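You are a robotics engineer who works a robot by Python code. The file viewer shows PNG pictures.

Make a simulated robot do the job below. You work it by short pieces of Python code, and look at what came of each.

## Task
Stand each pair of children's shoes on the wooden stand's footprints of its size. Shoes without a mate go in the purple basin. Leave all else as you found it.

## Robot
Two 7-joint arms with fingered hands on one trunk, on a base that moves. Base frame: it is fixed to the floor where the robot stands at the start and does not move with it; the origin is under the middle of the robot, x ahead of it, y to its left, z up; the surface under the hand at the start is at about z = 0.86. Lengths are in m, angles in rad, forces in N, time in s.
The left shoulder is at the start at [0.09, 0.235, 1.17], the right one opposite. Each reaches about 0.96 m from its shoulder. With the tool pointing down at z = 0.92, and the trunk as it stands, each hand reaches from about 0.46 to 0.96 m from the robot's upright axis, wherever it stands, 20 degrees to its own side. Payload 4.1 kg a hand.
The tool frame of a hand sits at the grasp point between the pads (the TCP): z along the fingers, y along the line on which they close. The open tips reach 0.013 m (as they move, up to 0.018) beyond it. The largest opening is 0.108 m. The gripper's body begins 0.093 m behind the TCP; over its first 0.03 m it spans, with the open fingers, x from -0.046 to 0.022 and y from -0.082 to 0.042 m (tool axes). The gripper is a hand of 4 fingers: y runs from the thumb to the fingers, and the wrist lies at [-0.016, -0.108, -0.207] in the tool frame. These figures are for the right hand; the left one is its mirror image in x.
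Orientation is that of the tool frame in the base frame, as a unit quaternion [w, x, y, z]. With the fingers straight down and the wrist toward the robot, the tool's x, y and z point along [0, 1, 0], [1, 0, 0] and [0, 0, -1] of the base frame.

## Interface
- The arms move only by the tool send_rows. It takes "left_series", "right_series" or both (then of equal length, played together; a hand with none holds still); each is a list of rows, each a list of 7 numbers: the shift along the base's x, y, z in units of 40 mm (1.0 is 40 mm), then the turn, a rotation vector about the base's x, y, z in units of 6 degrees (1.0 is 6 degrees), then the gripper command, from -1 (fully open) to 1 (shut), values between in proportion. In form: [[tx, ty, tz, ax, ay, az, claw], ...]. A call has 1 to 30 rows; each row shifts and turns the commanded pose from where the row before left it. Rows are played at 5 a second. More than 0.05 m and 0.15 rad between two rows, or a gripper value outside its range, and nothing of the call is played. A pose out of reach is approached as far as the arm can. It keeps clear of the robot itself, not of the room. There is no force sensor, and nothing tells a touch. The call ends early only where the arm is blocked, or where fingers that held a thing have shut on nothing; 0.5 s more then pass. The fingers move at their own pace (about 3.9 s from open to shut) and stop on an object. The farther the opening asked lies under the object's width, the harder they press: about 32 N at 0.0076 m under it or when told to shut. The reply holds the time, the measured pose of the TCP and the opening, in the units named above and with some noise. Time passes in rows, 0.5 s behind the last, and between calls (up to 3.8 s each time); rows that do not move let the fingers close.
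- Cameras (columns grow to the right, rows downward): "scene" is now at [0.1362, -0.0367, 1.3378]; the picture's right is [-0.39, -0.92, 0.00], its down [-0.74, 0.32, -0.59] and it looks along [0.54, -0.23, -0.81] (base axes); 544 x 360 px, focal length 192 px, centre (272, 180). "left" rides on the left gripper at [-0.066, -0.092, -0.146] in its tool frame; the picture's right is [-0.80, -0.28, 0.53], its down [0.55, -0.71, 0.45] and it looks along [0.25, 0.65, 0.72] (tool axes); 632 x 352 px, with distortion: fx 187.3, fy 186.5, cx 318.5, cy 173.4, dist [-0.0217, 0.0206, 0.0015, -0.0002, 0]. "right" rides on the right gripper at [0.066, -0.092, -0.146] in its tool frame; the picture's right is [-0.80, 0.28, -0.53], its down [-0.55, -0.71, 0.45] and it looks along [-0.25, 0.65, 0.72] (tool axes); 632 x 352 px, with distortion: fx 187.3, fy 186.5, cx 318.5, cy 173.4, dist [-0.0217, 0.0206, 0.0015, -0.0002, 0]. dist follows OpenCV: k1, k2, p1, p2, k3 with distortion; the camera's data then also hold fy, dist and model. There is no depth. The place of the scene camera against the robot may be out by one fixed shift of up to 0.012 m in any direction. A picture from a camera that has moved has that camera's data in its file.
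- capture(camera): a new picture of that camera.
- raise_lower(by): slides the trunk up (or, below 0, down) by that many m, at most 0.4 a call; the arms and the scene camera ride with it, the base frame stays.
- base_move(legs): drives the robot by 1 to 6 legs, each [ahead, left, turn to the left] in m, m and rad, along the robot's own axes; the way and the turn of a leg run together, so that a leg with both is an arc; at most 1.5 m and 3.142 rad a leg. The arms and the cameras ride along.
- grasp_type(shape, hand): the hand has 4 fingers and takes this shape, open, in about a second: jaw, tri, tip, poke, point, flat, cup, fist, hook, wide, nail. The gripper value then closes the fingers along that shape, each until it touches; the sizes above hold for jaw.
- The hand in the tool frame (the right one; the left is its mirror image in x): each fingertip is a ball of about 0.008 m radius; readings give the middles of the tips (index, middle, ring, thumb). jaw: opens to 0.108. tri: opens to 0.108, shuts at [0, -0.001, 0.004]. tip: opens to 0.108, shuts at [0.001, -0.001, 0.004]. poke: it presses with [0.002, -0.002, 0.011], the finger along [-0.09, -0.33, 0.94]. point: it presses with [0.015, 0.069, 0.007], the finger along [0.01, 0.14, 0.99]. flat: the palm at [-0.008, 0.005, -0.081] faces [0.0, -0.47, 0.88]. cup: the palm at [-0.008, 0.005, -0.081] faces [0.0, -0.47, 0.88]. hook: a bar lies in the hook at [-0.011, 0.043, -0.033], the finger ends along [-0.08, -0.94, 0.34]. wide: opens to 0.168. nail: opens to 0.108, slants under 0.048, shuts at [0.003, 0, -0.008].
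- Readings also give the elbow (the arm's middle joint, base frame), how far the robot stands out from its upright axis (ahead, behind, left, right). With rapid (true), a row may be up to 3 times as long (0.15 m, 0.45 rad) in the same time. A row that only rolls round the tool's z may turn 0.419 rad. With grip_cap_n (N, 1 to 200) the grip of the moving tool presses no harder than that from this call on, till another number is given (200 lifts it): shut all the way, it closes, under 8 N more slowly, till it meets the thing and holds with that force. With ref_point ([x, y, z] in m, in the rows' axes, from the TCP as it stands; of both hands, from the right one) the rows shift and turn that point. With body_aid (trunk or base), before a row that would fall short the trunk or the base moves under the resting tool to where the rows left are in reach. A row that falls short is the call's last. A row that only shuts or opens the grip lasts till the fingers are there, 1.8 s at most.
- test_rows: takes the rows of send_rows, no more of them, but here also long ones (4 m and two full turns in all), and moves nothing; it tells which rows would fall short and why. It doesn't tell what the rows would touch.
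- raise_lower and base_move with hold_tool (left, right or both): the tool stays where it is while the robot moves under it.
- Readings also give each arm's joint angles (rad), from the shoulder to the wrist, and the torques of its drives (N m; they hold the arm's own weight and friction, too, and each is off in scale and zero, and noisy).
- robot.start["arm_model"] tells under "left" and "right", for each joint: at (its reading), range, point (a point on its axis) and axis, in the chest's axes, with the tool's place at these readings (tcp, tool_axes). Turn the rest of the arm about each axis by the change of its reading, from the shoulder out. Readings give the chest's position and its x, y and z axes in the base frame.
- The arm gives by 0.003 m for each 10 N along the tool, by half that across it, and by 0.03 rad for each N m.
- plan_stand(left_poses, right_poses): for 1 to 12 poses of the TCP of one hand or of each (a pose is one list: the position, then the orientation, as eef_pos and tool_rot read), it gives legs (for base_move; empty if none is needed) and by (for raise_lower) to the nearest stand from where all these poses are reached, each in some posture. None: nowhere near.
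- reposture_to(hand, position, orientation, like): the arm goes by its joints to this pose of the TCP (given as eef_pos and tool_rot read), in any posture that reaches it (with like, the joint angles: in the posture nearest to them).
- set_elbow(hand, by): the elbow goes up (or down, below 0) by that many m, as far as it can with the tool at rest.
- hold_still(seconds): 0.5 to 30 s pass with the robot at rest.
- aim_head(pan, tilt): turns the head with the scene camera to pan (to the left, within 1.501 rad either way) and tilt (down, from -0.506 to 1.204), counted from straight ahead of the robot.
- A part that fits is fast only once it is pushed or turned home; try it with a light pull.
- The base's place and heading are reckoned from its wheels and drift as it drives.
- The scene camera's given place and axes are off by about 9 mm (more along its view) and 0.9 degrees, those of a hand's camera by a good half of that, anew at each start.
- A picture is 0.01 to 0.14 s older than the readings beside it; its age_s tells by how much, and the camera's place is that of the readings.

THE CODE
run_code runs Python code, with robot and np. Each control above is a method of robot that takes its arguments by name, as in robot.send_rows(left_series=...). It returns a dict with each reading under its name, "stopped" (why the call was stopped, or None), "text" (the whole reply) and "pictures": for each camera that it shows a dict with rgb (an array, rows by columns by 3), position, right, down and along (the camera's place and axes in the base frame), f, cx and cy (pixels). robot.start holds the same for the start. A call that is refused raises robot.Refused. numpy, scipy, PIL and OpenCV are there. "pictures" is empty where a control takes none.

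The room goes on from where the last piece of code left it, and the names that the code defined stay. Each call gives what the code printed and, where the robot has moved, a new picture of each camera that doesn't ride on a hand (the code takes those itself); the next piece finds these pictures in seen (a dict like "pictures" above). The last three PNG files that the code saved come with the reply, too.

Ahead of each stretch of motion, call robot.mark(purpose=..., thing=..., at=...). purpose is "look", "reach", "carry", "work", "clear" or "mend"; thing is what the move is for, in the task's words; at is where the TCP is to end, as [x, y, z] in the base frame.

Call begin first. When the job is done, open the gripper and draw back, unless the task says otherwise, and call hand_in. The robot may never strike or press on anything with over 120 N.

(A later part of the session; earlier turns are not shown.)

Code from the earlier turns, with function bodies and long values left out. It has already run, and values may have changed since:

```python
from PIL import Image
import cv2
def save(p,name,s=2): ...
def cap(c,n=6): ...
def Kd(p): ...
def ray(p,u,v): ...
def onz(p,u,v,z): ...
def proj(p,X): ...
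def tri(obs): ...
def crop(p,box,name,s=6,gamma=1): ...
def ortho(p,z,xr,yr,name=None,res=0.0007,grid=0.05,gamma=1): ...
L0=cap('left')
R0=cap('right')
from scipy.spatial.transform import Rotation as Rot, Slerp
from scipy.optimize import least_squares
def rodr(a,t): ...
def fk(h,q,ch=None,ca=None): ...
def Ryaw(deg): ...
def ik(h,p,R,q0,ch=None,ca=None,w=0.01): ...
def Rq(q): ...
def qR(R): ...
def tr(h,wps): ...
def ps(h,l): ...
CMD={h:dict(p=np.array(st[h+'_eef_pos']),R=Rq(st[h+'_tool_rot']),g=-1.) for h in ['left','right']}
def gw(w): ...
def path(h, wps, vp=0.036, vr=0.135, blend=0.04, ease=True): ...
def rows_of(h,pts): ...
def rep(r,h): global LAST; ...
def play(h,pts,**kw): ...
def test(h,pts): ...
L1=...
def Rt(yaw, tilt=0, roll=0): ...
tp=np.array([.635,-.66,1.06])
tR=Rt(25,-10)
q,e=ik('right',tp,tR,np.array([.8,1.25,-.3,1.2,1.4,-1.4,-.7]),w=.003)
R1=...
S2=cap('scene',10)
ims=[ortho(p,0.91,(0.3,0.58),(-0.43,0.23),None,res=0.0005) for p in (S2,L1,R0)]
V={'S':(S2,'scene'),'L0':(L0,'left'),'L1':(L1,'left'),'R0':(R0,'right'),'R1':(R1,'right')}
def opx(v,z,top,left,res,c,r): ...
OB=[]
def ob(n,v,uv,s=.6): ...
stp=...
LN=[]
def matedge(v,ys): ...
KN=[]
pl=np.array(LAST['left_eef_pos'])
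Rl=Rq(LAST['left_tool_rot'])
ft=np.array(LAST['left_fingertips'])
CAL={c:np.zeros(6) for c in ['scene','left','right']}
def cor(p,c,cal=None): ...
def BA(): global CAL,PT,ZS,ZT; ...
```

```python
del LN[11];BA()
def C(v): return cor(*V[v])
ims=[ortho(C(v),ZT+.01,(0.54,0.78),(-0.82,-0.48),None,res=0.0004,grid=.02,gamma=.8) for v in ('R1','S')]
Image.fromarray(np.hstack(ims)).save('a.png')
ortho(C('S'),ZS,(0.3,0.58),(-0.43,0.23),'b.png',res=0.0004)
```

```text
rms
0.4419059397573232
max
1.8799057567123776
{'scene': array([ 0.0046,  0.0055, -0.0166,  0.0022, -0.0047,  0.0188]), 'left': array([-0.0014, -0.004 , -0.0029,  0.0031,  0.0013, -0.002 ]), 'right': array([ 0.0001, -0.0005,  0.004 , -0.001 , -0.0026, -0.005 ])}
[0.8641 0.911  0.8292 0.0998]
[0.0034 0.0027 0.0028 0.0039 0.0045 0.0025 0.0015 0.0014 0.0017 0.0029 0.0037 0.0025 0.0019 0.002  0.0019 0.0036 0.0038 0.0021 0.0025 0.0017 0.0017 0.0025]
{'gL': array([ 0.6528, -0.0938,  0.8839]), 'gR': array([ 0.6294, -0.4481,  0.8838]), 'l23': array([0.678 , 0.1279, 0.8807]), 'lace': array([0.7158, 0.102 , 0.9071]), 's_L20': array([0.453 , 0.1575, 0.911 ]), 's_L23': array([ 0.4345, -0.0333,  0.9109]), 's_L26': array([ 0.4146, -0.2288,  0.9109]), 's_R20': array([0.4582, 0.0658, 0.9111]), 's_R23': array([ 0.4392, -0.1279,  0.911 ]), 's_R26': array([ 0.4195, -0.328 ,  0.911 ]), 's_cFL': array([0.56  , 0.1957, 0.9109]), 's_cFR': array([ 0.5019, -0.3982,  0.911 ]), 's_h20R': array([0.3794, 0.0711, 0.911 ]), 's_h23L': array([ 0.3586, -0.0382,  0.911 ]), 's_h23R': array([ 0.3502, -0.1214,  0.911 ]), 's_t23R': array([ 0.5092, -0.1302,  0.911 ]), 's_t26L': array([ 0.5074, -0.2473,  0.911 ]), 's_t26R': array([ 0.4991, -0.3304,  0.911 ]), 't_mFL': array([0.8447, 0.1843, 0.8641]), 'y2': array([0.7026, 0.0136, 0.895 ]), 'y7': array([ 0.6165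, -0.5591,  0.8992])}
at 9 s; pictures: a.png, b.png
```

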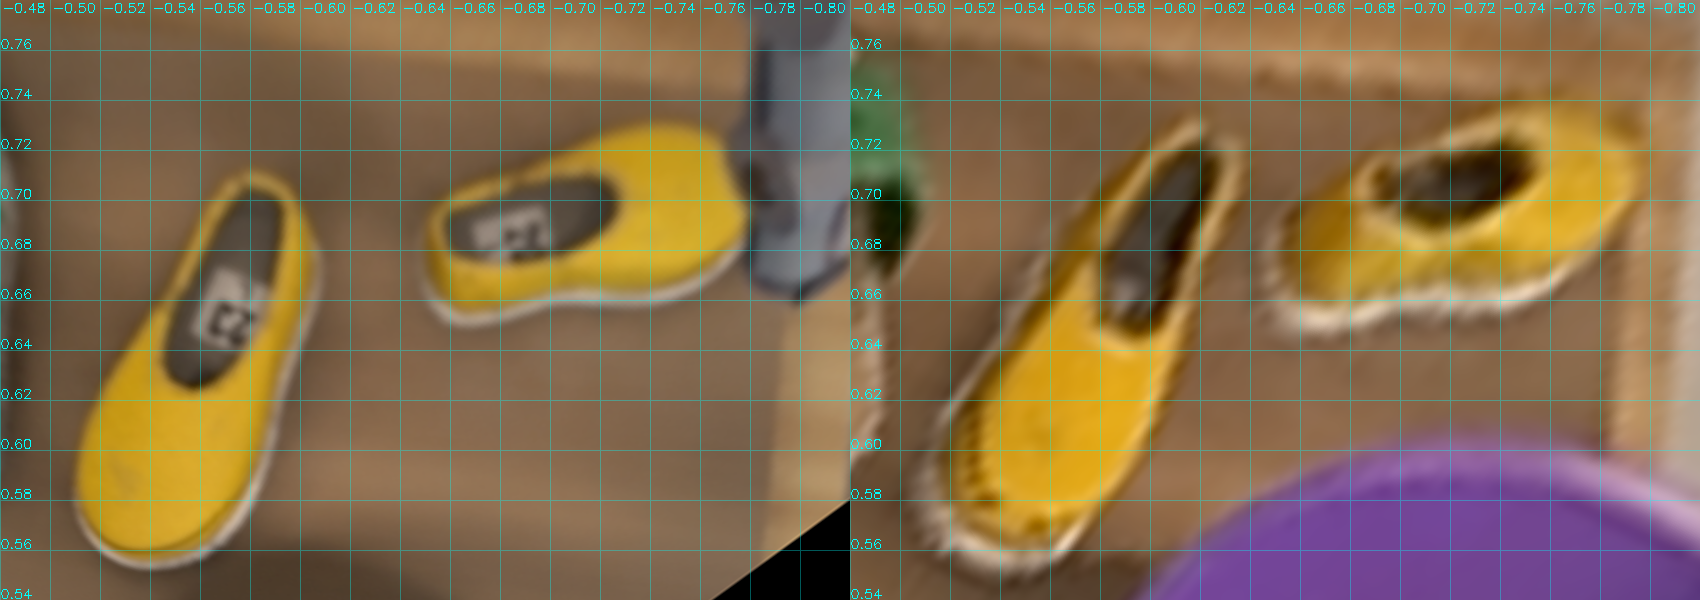

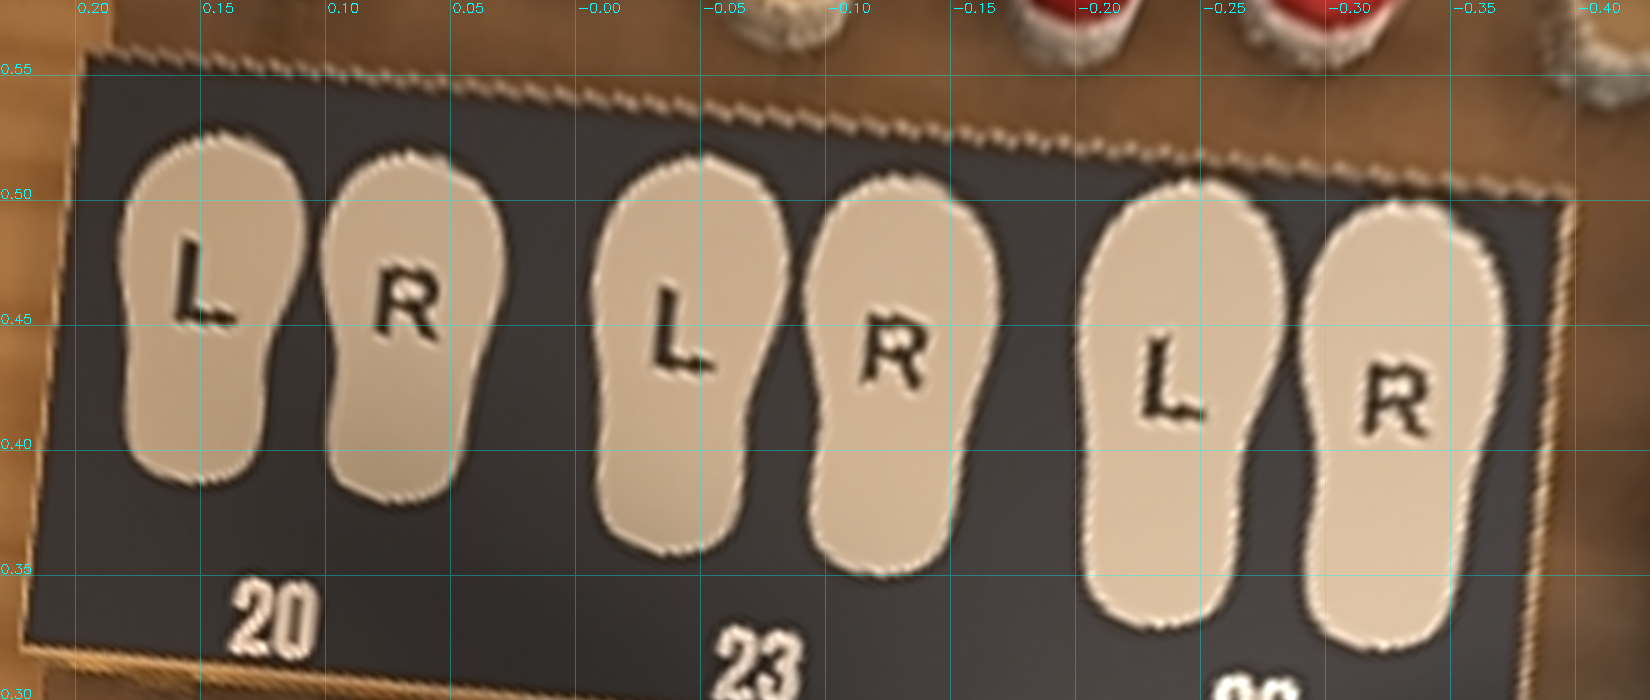

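```python
HS=-5.55
def R2(d): a=np.radians(d);return np.array([[np.cos(a),-np.sin(a)],[np.sin(a),np.cos(a)]])
im=ortho(C('S'),ZS,(0.3,0.58),(-0.43,0.23),None,res=0.0004,grid=0)
m=(cv2.GaussianBlur(im[:,:,0],(0,0),3)>130).astype(np.uint8)
m=cv2.morphologyEx(m,cv2.MORPH_OPEN,cv2.getStructuringElement(cv2.MORPH_ELLIPSE,(21,21)))
cs=[c for c in cv2.findContours(m,cv2.RETR_EXTERNAL,cv2.CHAIN_APPROX_NONE)[0] if 40000<cv2.contourArea(c)<100000]
cs.sort(key=lambda c:c[:,0,0].mean());FP={}
def c2w(c): return np.stack([.58-c[:,0,1]*.0004,.23-c[:,0,0]*.0004],1)
for n,c in zip(['20L','20R','23L','23R','26L','26R'],cs):
    l=c2w(c)@R2(HS);mid=(l.max(0)+l.min(0))/2
    mm=np.zeros_like(m);cv2.drawContours(mm,[c],-1,1,-1);mm=(cv2.GaussianBlur(cv2.distanceTransform(mm,cv2.DIST_L2,5),(0,0),4)>11).astype(np.uint8)
    ci=cv2.findContours(mm,cv2.RETR_EXTERNAL,cv2.CHAIN_APPROX_NONE)[0][0]
    FP[n]=dict(c=R2(HS)@mid,out=(l-mid)[::8],sole=(c2w(ci)@R2(HS)-mid)[::8]);print(n,FP[n]['c'],np.ptp(l,axis=0),np.ptp(FP[n]['sole'],axis=0))
SH={1:['23R',.704,.128,0],2:['20R',.704,.014,188],3:['26L',.683,-.099,-10],4:['26R',.68,-.212,-2],5:['23L',.666,-.325,167],6:['26R',.661,-.443,5],7:['23R',.625,-.553,161],8:['20L',.686,-.715,-76]}
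def overlay(p,ids,zs=(0,.012),s=5,pad=14,gamma=.75,poses=None,size=560):
    L=[]
    for i in ids:
        n,x,y,hd=SH[i]
        for dz in zs:
            w=FP[n]['sole']@R2(hd).T+[x,y];L.append(proj(p,np.c_[w,np.full(len(w),ZT+dz)]))
    return drawl(p,L,pad,gamma,size)
def drawl(p,L,pad=14,gamma=.75,size=560):
    A=np.vstack(L);c=(A.max(0)+A.min(0))/2;hw=np.ptp(A,axis=0).max()/2+pad;s=size/(2*hw)
    M=np.array([[s,0,-s*(c[0]-hw)],[0,s,-s*(c[1]-hw)]]);im=cv2.warpAffine((255*(p['rgb']/255.)**gamma).astype(np.uint8),M,(size,size),flags=cv2.INTER_CUBIC)
    for k,l in enumerate(L):
        for u in l@M[:,:2].T+M[:,2]: cv2.circle(im,(int(round(u[0])),int(round(u[1]))),1,[(0,255,255),(0,0,255),(255,0,255)][k%3],-1)
    return im
def sheet(l,name,nc=3):
    while len(l)%nc: l.append(np.zeros_like(l[0]))
    Image.fromarray(np.vstack([np.hstack(l[i:i+nc]) for i in range(0,len(l),nc)])).save(name)
sheet([overlay(C(v),[i],pad=8) for v,i in [('R1',8),('S',8),('R1',7),('L0',2),('L1',2),('S',7)]],'a.png')
sheet([overlay(C(v),[i],pad=8) for v,i in [('L0',1),('L1',1),('S',1),('R0',5),('R1',5),('R0',4)]],'b.png')
sheet([overlay(C(v),[i],zs=(0,.021),pad=8) for v,i in [('L0',3),('L1',3),('R0',3),('R0',6),('R1',6),('S',6)]],'c.png')
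```

```text
20L [0.457 0.148] [0.14  0.074] [0.13  0.065]
20R [0.449 0.068] [0.14  0.074] [0.13  0.065]
23L [ 0.438 -0.043] [0.161 0.079] [0.151 0.069]
23R [ 0.43  -0.127] [0.161 0.079] [0.151 0.07 ]
26L [ 0.419 -0.239] [0.181 0.083] [0.172 0.074]
26R [ 0.41  -0.328] [0.181 0.083] [0.172 0.074]
at 9 s; pictures: a.png, b.png, c.png
```

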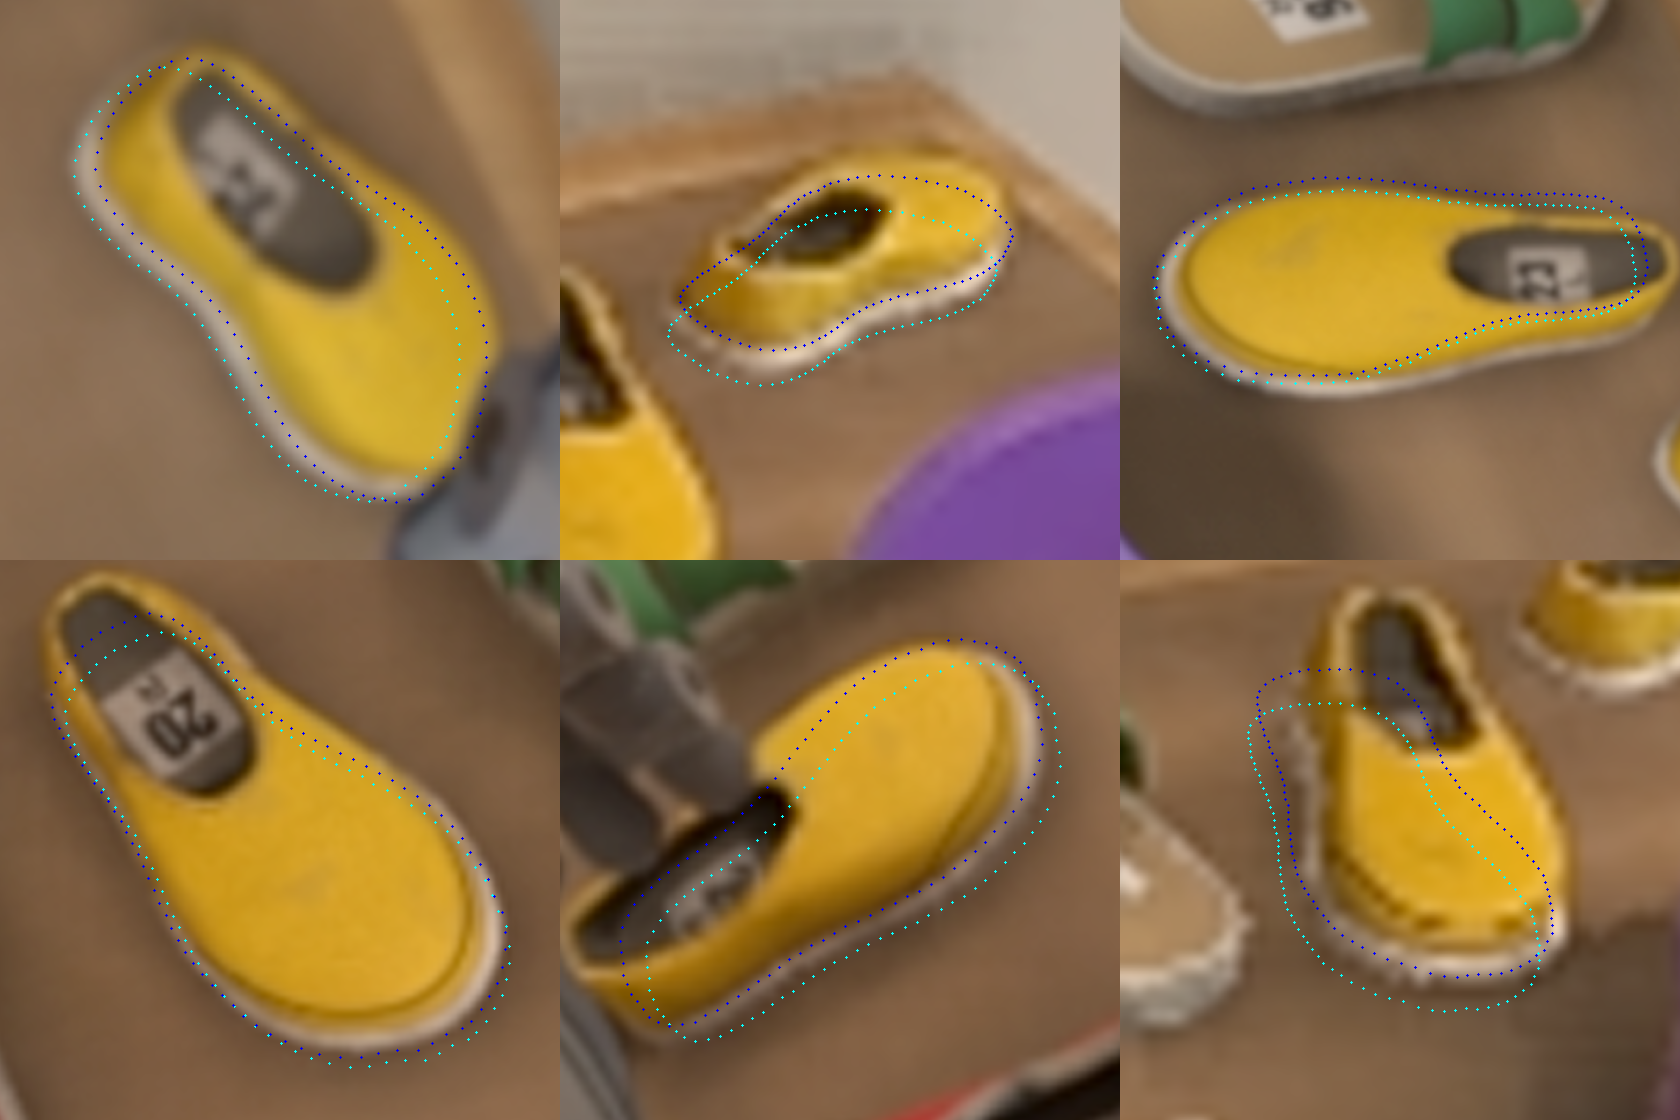

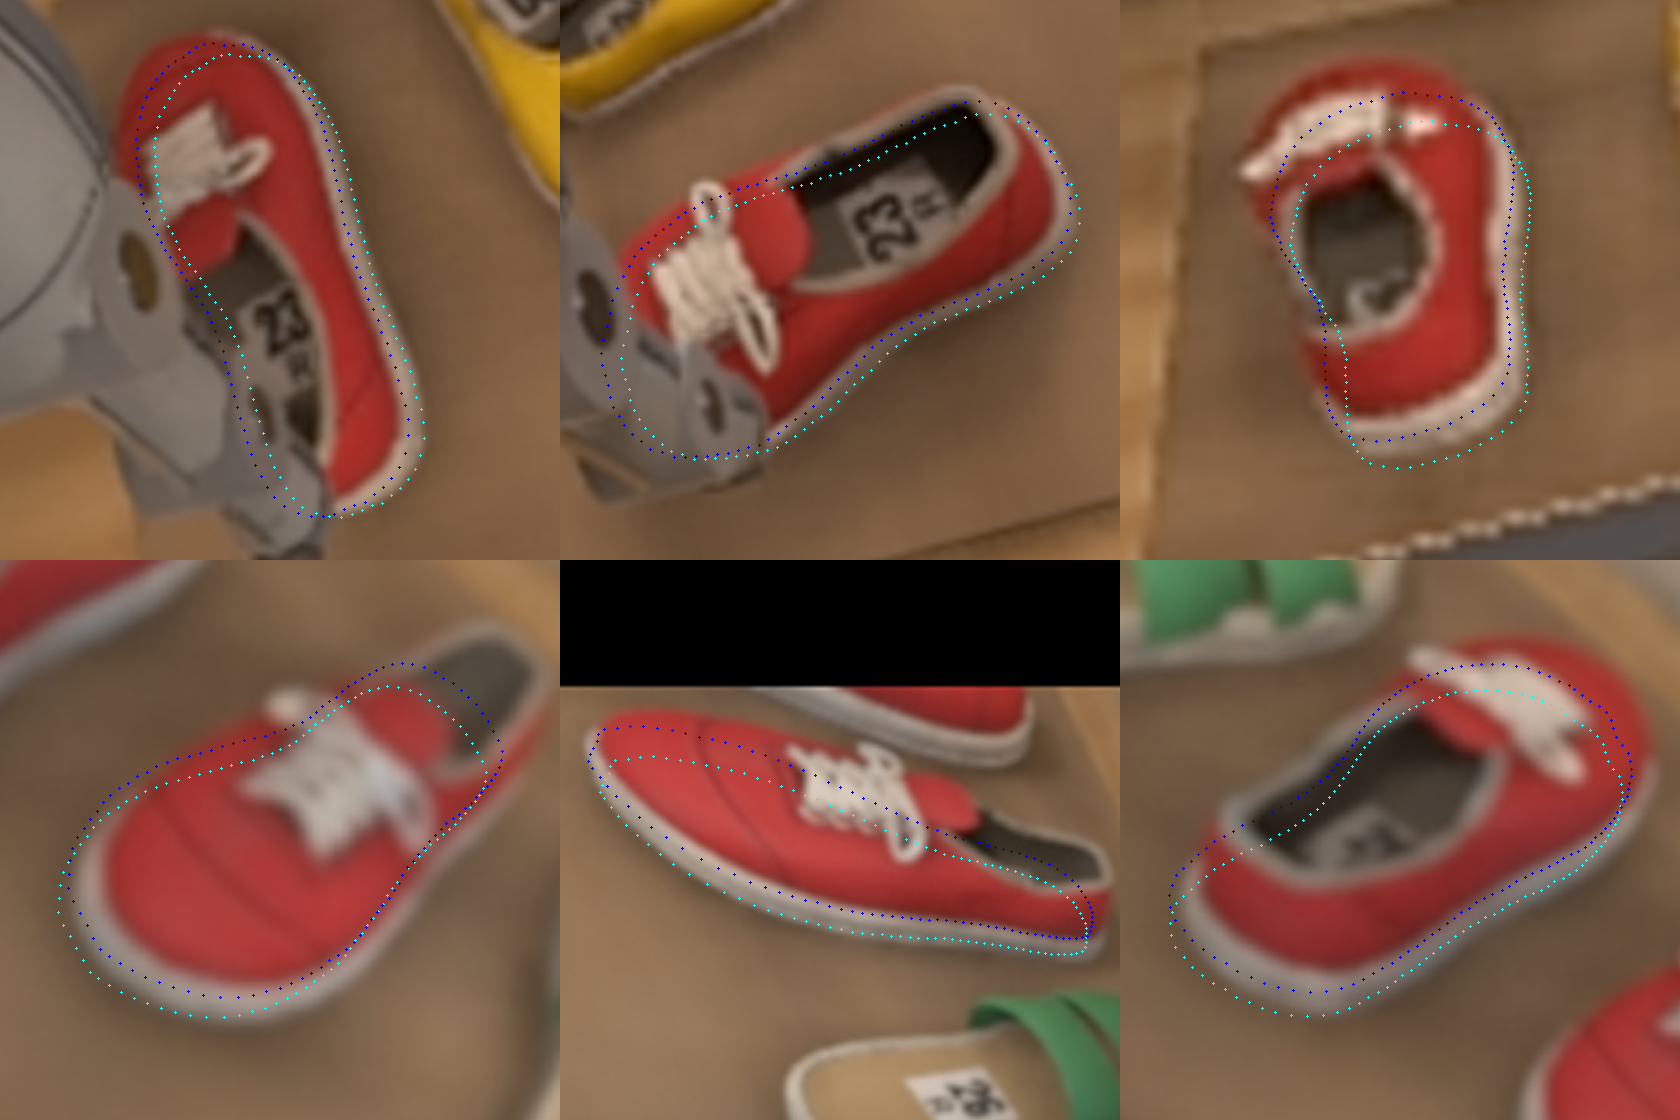

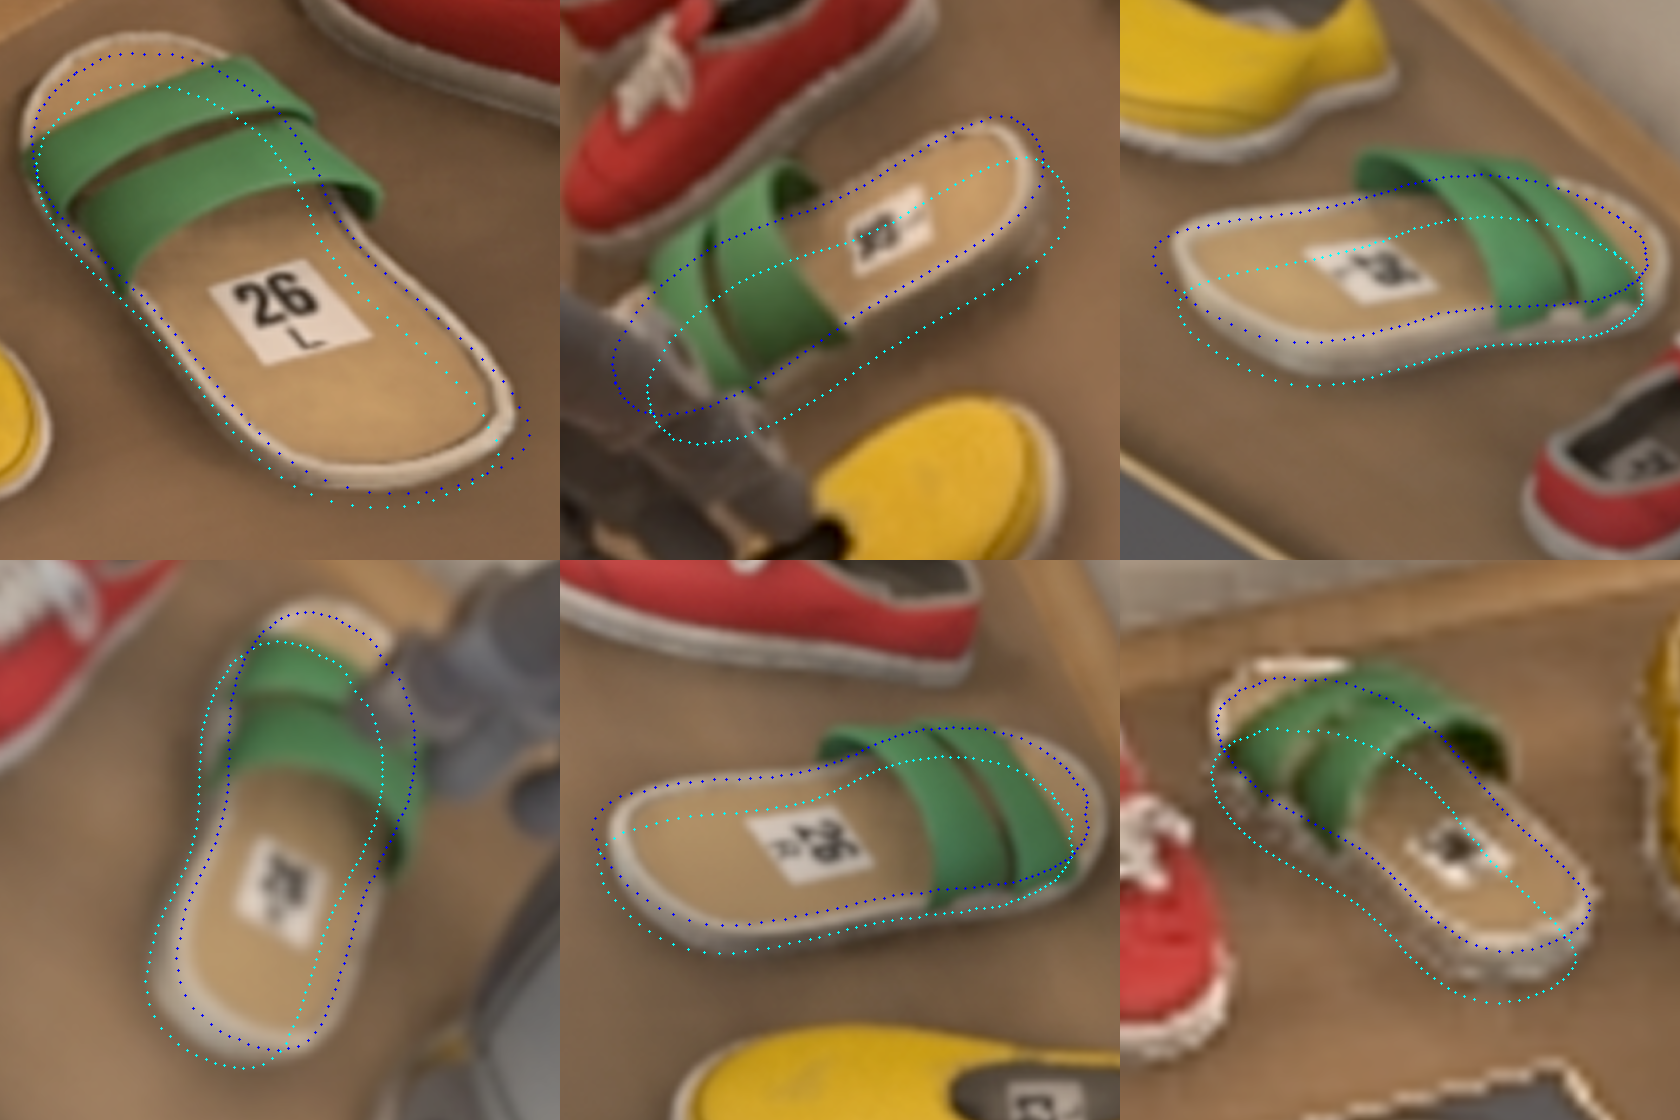

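```python
SH.update({1:['23R',.707,.127,0],2:['20R',.707,.013,188],3:['26L',.689,-.100,-10],4:['26R',.684,-.212,-3],5:['23L',.670,-.328,166],6:['26R',.667,-.444,4.5],7:['23L',.627,-.557,160],8:['20L',.687,-.716,-75]})
def sect(n,lx):
    s=FP[n]['sole'];o=[]
    for sg in (1,-1):
        a=s[s[:,1]*sg>0];a=a[np.argsort(a[:,0])];o.append(np.interp(lx,a[:,0],a[:,1]))
    return np.array(o)
for n in ['20L','23L','26L']: print(n,[(lx,sect(n,lx)) for lx in (-.04,-.03,-.02,-.01,0,.01,.02,.03)])
def gpose(i,lx,dz,side,tilt=0):
    n,x,y,hd=SH[i];l=np.array([lx,sect(n,lx).mean()])
    return np.r_[R2(hd)@l+[x,y],ZT+dz],Rt(hd+90*side,tilt)
gp,gR=gpose(8,-.013,.02,1,-10);print(gp)
robot.mark(purpose='reach',thing='yellow shoe 20 L',at=list(gp))
pts=path('right',[(gp+[0,0,.07],gR,gw(.08))])
test('right',path('right',[(gp+[0,0,.07],gR,gw(.08)),(gp,gR,gw(.08))]))
play('right',pts)
V['R2']=(cap('right'),'right');save(V['R2'][0],'b.png');sheet([overlay(C('R2'),[i],pad=8,size=700) for i in (8,7)],'a.png',2)
```

```text
20L [(-0.04, array([ 0.024, -0.022])), (-0.03, array([ 0.024, -0.021])), (-0.02, array([ 0.025, -0.021])), (-0.01, array([ 0.026, -0.022])), (0, array([ 0.028, -0.025])), (0.01, array([ 0.031, -0.029])), (0.02, array([ 0.032, -0.031])), (0.03, array([ 0.032, -0.032]))]
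23L [(-0.04, array([ 0.026, -0.024])), (-0.03, array([ 0.026, -0.024])), (-0.02, array([ 0.027, -0.023])), (-0.01, array([ 0.028, -0.025])), (0, array([ 0.031, -0.028])), (0.01, array([ 0.032, -0.03 ])), (0.02, array([ 0.034, -0.033])), (0.03, array([ 0.034, -0.034]))]
26L [(-0.04, array([ 0.028, -0.026])), (-0.03, array([ 0.029, -0.025])), (-0.02, array([ 0.03 , -0.025])), (-0.01, array([ 0.031, -0.027])), (0, array([ 0.033, -0.029])), (0.01, array([ 0.035, -0.032])), (0.02, array([ 0.036, -0.035])), (0.03, array([ 0.037, -0.036]))]
[ 0.686 -0.703  0.884]
8 rows: every row is in reach
right t 10.5 stopped None pos [0.6865, -0.7034, 0.9549] err [ 0.8 -0.5  0.8] rot err [-0.   0.2 -0.1] w 0.0778 
   q [0.716, 1.204, -0.25, 1.1, 1.285, -1.196, -0.476] elbow [0.2681, -0.5683, 1.0933] chest [0.0052, -0.0013, 1.1562] 
   tq [18.19, 19.89, 8.47, 5.04, -0.75, 0.85, 0.05]
at 10 s; pictures: scene, b.png, a.png
```

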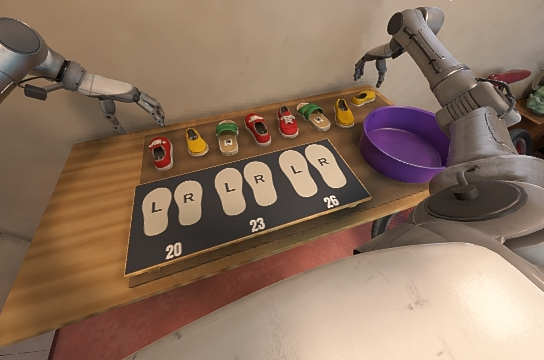

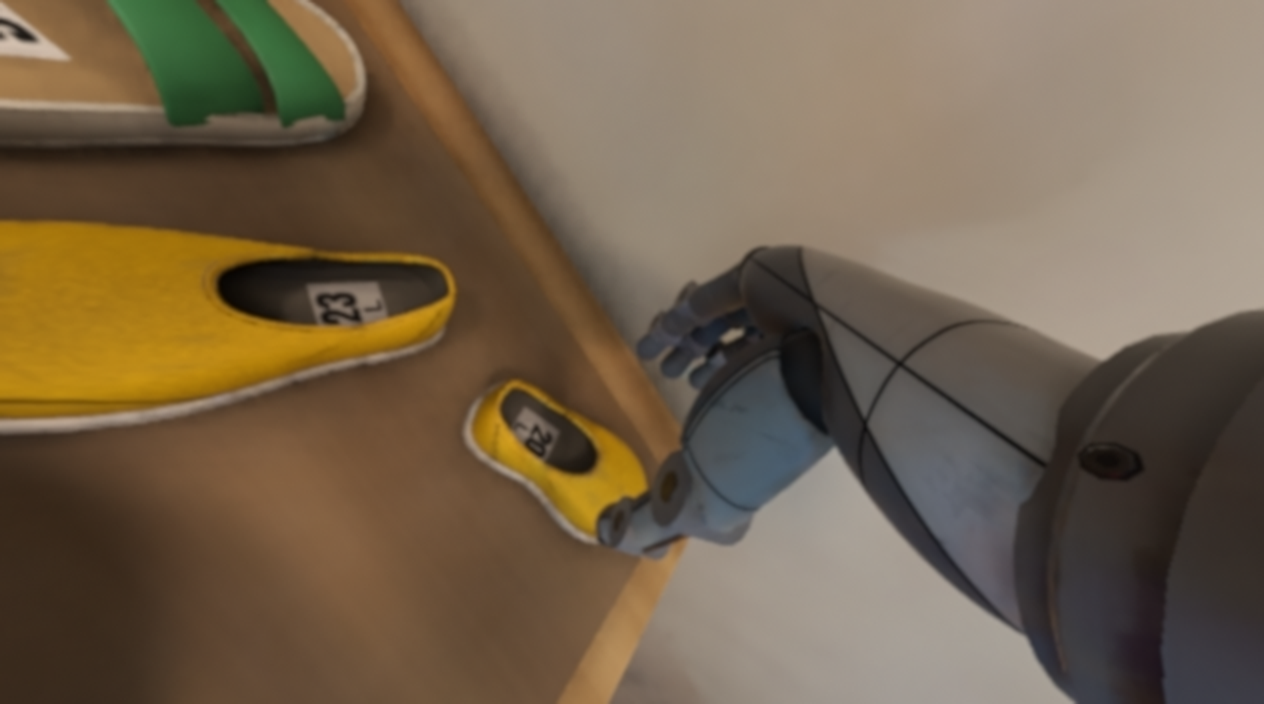

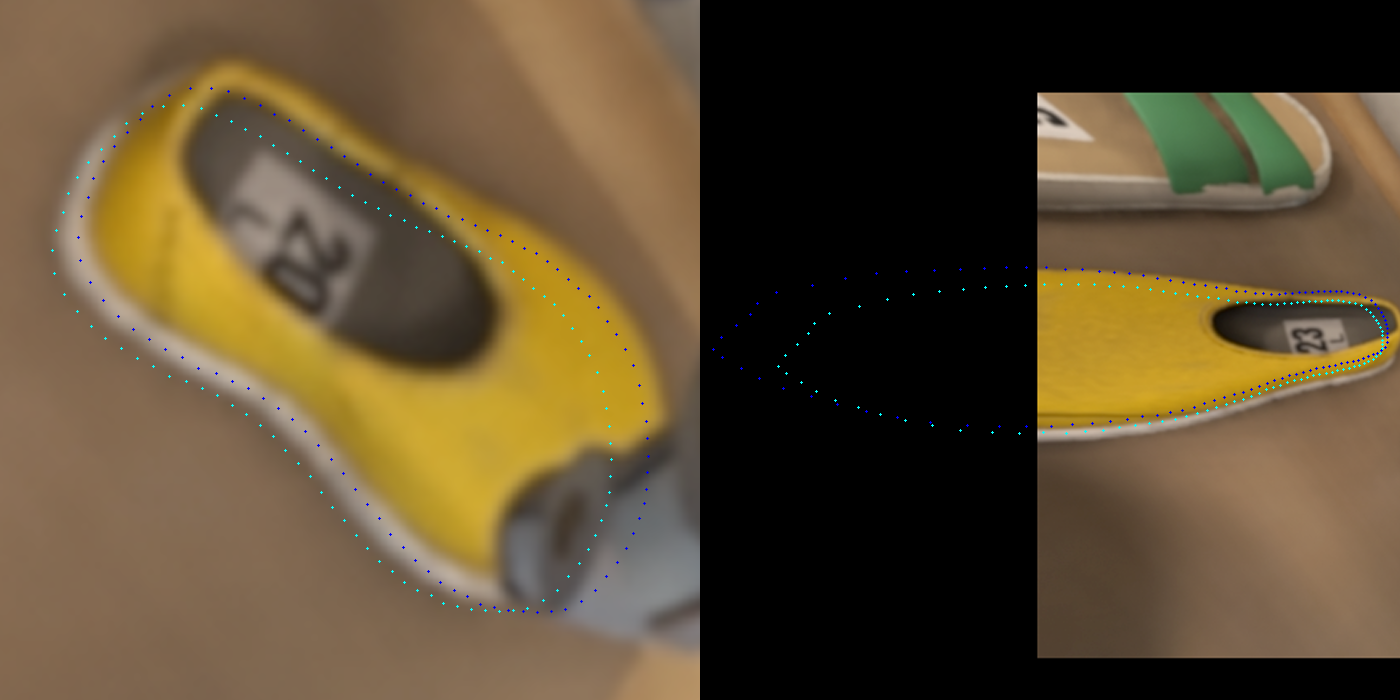

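```python
SH[8]=['20L',.6885,-.715,-74.5]
gp,gR=gpose(8,-.013,.02,1,-10)
play('right',path('right',[(gp,gR,gw(.072))],vp=.022))
def shut(h,cap_n=15):
    c=CMD[h];r=play(h,[(c['p'],c['R'],1.)],grip_cap_n=cap_n);print(r[h+'_fingertips']);return r
shut('right')
V['R3']=(cap('right'),'right');V['S3']=(cap('scene'),'scene');sheet([overlay(C(v),[8],pad=14,size=700) for v in ('R3','S3')],'a.png',2)
```

```text
right t 12.2 stopped None pos [0.6855, -0.702, 0.8845] err [-1.6 -0.1  0.4] rot err [ 0.   0.1 -0. ] w 0.0736 
   q [0.642, 1.138, -0.251, 1.063, 1.267, -1.096, -0.527] elbow [0.2646, -0.5626, 1.0612] chest [0.0051, -0.0012, 1.1562] 
   tq [17.71, 20.07, 8.46, 4.61, -0.52, 0.8, -0.05]
right t 14.1 stopped None pos [0.685, -0.7024, 0.8846] err [-2.1 -0.5  0.5] rot err [-0.1  0.1 -0. ] w 0.0485 
   q [0.642, 1.138, -0.251, 1.061, 1.267, -1.096, -0.529] elbow [0.2646, -0.5626, 1.0612] chest [0.0049, -0.0009, 1.1562] 
   tq [17.28, 19.02, 7.26, 4.61, -0.6, 0.4, 0.06]
[[0.0093, 0.0306, 0.0036], [-0.0107, 0.0313, 0.0034], [-0.0273, 0.0279, -0.0002], [-0.0028, -0.035, 0.0035]]
at 14 s; pictures: scene, a.png
```

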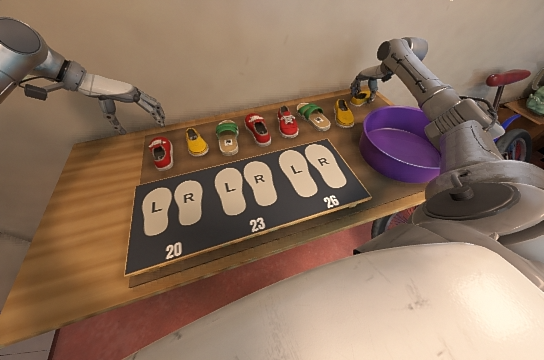

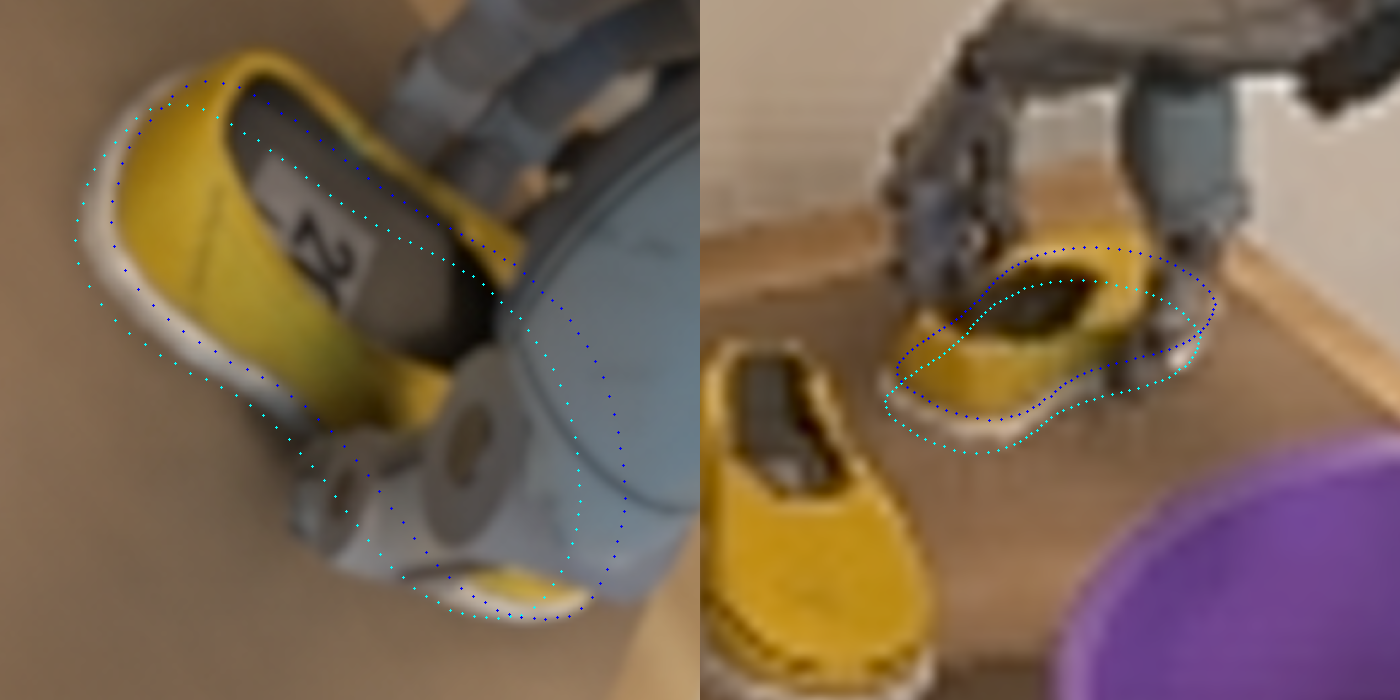

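```python
def Rz(d): return Rot.from_euler('z',d,degrees=True).as_matrix()
def inhand(h,i,r=None):
    r=r or LAST;n,x,y,hd=SH[i];p=np.array(r[h+'_eef_pos']);R=Rq(r[h+'_tool_rot'])
    return dict(n=n,t=R.T@(np.array([x,y,ZT])-p),R=R.T@Rz(hd))
def placepose(H,c=None,hd=HS,z=None):
    c=FP[H['n']]['c'] if c is None else c;R=Rz(hd)@H['R'].T
    return np.r_[c,ZS if z is None else z]-R@H['t'],R
def sim(h,pts,k=3):
    q=np.array(LAST[h+'_joint angles']);ch=np.array(LAST['chest position'])
    for j,(p,R,g) in enumerate(pts):
        q,e=ik(h,p,R,q,ch=ch,w=.004)
        if j%k==0 or j==len(pts)-1: print(j,p,q,round(e,4),'elbow',fk(h,q,ch)[2][3])
H=inhand('right',8);pp,pR=placepose(H);print(pp)
pts=path('right',[(gp+[-.01,.01,.11],gR,1),([pp[0]+.02,pp[1]-.07,1.02],pR,1),(pp+[0,0,.03],pR,1)])
test('right',pts);sim('right',pts)
```

```text
[0.444 0.149 0.932]
30 rows: every row is in reach
0 [ 0.686 -0.701  0.897] [ 0.665  1.14  -0.256  1.047  1.269 -1.111 -0.534] 0.0 elbow [ 0.27  -0.56   1.065]
3 [ 0.675 -0.683  0.983] [ 0.691  1.237 -0.224  1.202  1.297 -1.24  -0.425] 0.0 elbow [ 0.256 -0.575  1.099]
6 [ 0.649 -0.59   0.997] [ 0.535  1.289 -0.15   1.579  1.342 -1.27  -0.27 ] 0.0 elbow [ 0.218 -0.591  1.092]
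9 [ 0.62  -0.486  1.001] [ 0.468  1.291 -0.128  1.88   1.358 -1.288 -0.15 ] 0.0 elbow [ 0.205 -0.594  1.084]
12 [ 0.591 -0.382  1.004] [ 0.506  1.25  -0.176  2.113  1.35  -1.325 -0.041] 0.0 elbow [ 0.218 -0.586  1.075]
15 [ 0.563 -0.279  1.008] [ 0.624  1.156 -0.289  2.287  1.321 -1.386  0.07 ] 0.0 elbow [ 0.258 -0.565  1.061]
18 [ 0.534 -0.175  1.011] [ 0.782  1.003 -0.442  2.395  1.274 -1.459  0.177] 0.0 elbow [ 0.318 -0.52   1.048]
21 [ 0.506 -0.071  1.015] [ 0.94   0.801 -0.607  2.425  1.215 -1.519  0.264] 0.0 elbow [ 0.382 -0.45   1.041]
24 [0.477 0.032 1.018] [ 1.079  0.577 -0.755  2.369  1.159 -1.538  0.303] 0.0 elbow [ 0.431 -0.361  1.043]
27 [0.451 0.123 0.983] [ 1.114  0.369 -0.932  2.265  0.993 -1.506  0.334] 0.0 elbow [ 0.443 -0.281  1.023]
29 [0.444 0.149 0.962] [ 1.102  0.308 -0.998  2.223  0.916 -1.487  0.348] 0.0 elbow [ 0.44  -0.259  1.01 ]
at 14 s; pictures: scene
```

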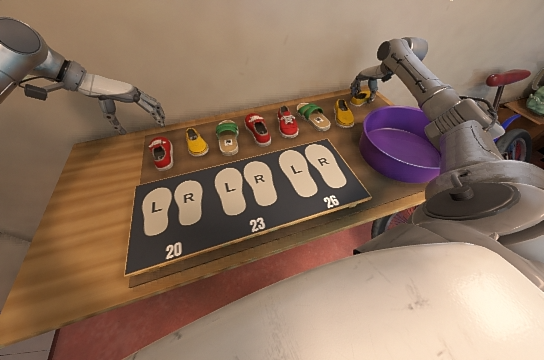

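```python
robot.mark(purpose='carry',thing='yellow shoe 20 L',at=list(pp))
pts=path('right',[(gp+[-.01,.01,.11],gR,1),([pp[0]+.02,pp[1]-.08,1.03],pR,1),(pp+[0,-.01,.07],pR,1)])
play('right',pts);print(LAST['right_fingertips'])
V['R4']=(cap('right'),'right');V['S4']=(cap('scene'),'scene')
def heldlines(p,h,H,zs=(0,.012)):
    P_=np.array(LAST[h+'_eef_pos']);R=Rq(LAST[h+'_tool_rot']);s=FP[H['n']]['sole'];L=[]
    for dz in zs: L.append(proj(p,(np.c_[s,np.full(len(s),dz)]@H['R'].T+H['t'])@R.T+P_))
    w=FP[H['n']]['out']@R2(HS).T+FP[H['n']]['c'];L.append(proj(p,np.c_[w,np.full(len(w),ZS)]));return L
sheet([drawl(C(v),heldlines(C(v),'right',H),size=800) for v in ('R4','S4')],'a.png',2);save(V['R4'][0],'b.png')
```

```text
right t 20.5 stopped stopped in row 30 (right hand): the held thing left the tool; the commanded pose is now the measured one pos [0.4437, 0.1428, 1.001] err [-0.3  3.9 -0.5] rot err [-0.4  0.1 -0.2] w 0.0254 
   q [1.197, 0.339, -0.944, 2.257, 1.018, -1.517, 0.407] elbow [0.4532, -0.2602, 1.0508] chest [0.0055, 0.0006, 1.1578] 
   tq [18.84, 2.87, 9.57, 2.87, -1.27, 0.71, -0.01]
time_s: 20.5
left_eef_pos: [0.688, 0.1323, 1.0028]
left_tool_rot: [0.003, 1.0, 0.01, 0.0]
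left_grip_width: 0.0894
left_shape: jaw
left_fingertips: [[-0.0086, 0.0514, 0.0046], [0.0105, 0.0524, 0.0035], [0.0269, 0.0537, -0.0004], [0.0064, -0.0516, 0.0034]]
left_joint angles: [1.194, 0.801, -0.728, 1.532, 1.768, -1.429, -0.637]
left_joint torques: [24.09, 6.62, 11.16, 0.08, -0.14, 1.04, -0.05]
left_elbow: [0.4208, 0.4216, 1.1191]
right_eef_pos: [0.4437, 0.1428, 1.001]
right_tool_rot: [0.087, 0.05, 0.995, -0.009]
right_grip_width: 0.0254
right_shape: jaw
right_fingertips: [[0.0079, 0.0143, 0.0036], [-0.009, 0.0183, 0.0028], [-0.0276, 0.0224, 0.0], [0.0018, -0.0107, 0.0004]]
right_joint angles: [1.197, 0.339, -0.944, 2.257, 1.018, -1.517, 0.407]
right_joint torques: [18.84, 2.87, 9.57, 2.87, -1.27, 0.71, -0.01]
right_elbow: [0.4532, -0.2602, 1.0508]
right joints allow a turn about the tool's z of: [2.094, -3.665]
trunk travel left (down, up): [-0.664, 0.276]
robot x, y, heading: [0.0017, 0.001, -0.002]
stands out: [0.753, 0.289, 0.509, 0.341]
chest position: [0.0055, 0.0006, 1.1578]
chest axes: [[1.0, 0.0, -0.0047], [0.0, 1.0, -0.0011], [0.0047, 0.0011, 1.0]]
head pan, tilt: [-0.405, 0.934]
stopped in row 30 (right hand): the held thing left the tool; the commanded pose is now the measured one
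Traceback (most recent call last):
  File "code17", line 4, in <module>
    play('right',pts);print(LAST['right_fingertips'])
    ~~~~^^^^^^^^^^^^^
  File "code7", line 35, in play
    if r['stopped']: print(r['text']);raise RuntimeError('stopped')
                                      ^^^^^^^^^^^^^^^^^^^^^^^^^^^^^
RuntimeError: stopped
at 21 s; pictures: scene
```

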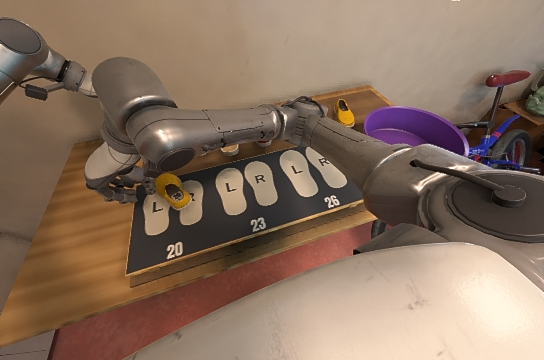

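```python
V['R4']=(cap('right'),'right');V['S4']=(cap('scene'),'scene')
def heldlines(p,h,H,zs=(0,.012)):
    P_=np.array(LAST[h+'_eef_pos']);R=Rq(LAST[h+'_tool_rot']);s=FP[H['n']]['sole'];L=[]
    for dz in zs: L.append(proj(p,(np.c_[s,np.full(len(s),dz)]@H['R'].T+H['t'])@R.T+P_))
    w=FP[H['n']]['out']@R2(HS).T+FP[H['n']]['c'];L.append(proj(p,np.c_[w,np.full(len(w),ZS)]));return L
sheet([drawl(C(v),heldlines(C(v),'right',H),size=800,pad=30) for v in ('R4','S4')],'a.png',2);save(V['R4'][0],'b.png')
r=robot.capture(camera='right');print({k:v for k,v in r.items() if k!='pictures'})
```

```text
{'stopped': None, 'text': 'taken', 'taken': ''}
at 21 s; pictures: a.png, b.png
```

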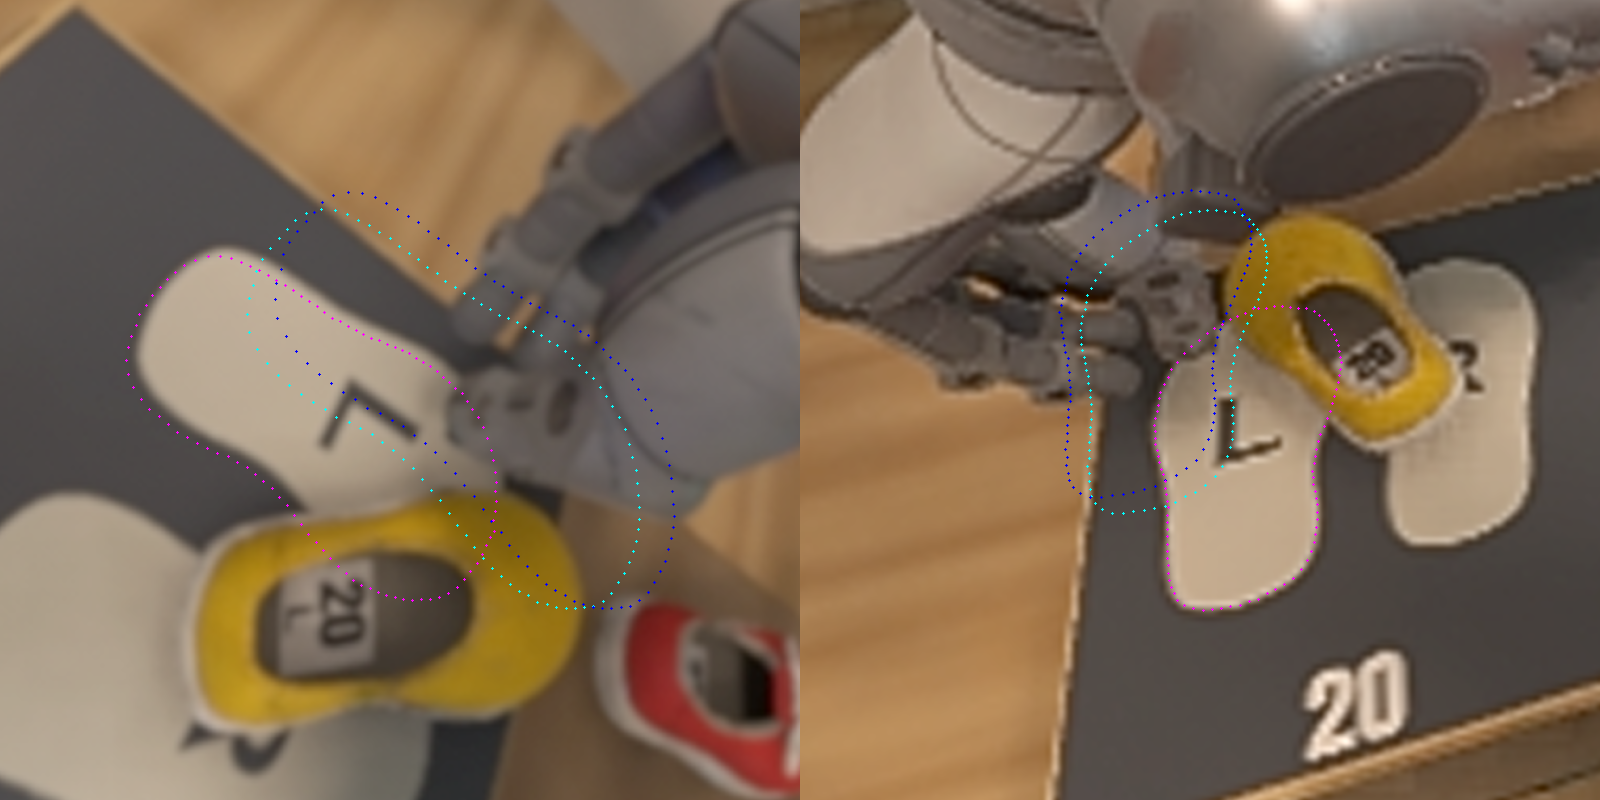

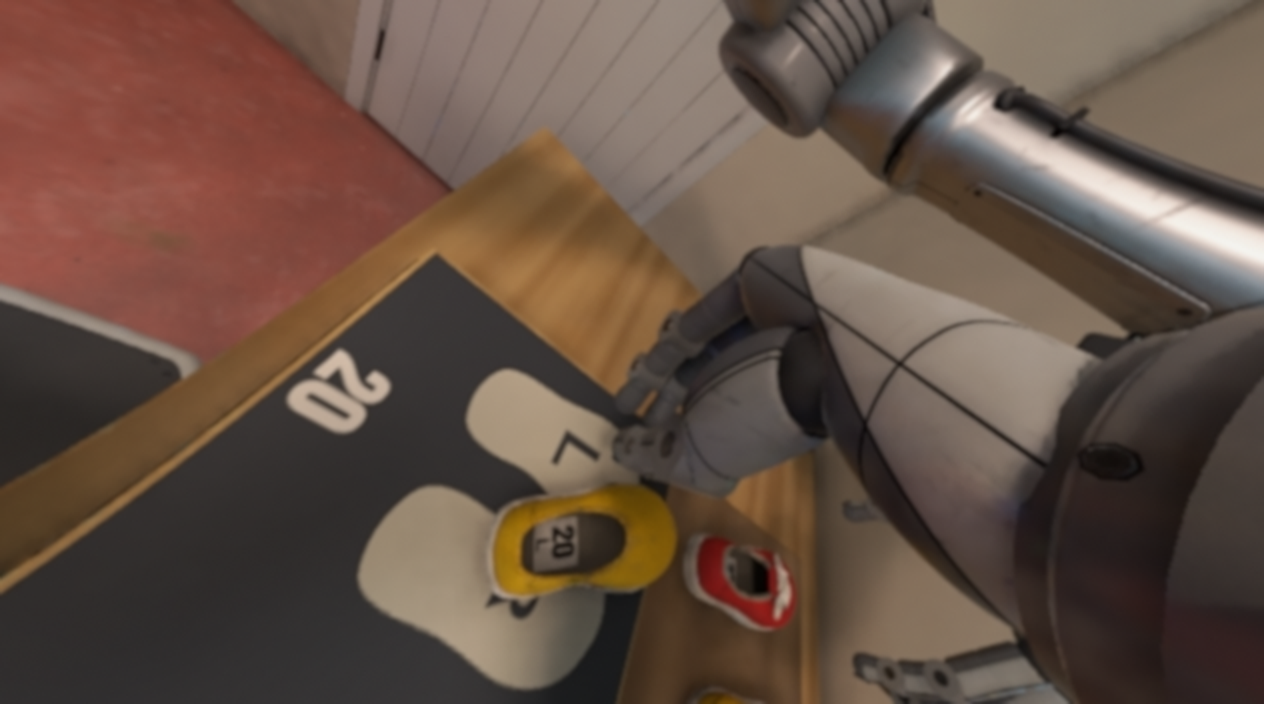

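```python
ims=[ortho(V[v][0],0.91,(0.28,0.60),(-0.04,0.24),None,res=0.0004,grid=0) for v in ('S','R4')]
Image.fromarray(np.hstack(ims)).save('a.png')
ims=[ortho(C(v),ZS+.008,(0.40,0.60),(0.02,0.22),None,res=0.00025,grid=.02) for v in ('S4','R4')]
Image.fromarray(np.hstack(ims)).save('b.png')
crop(V['R1'][0],(280,140,360,310),'c.png',8,.7)
```

```text
at 21 s; pictures: a.png, b.png, c.png
```

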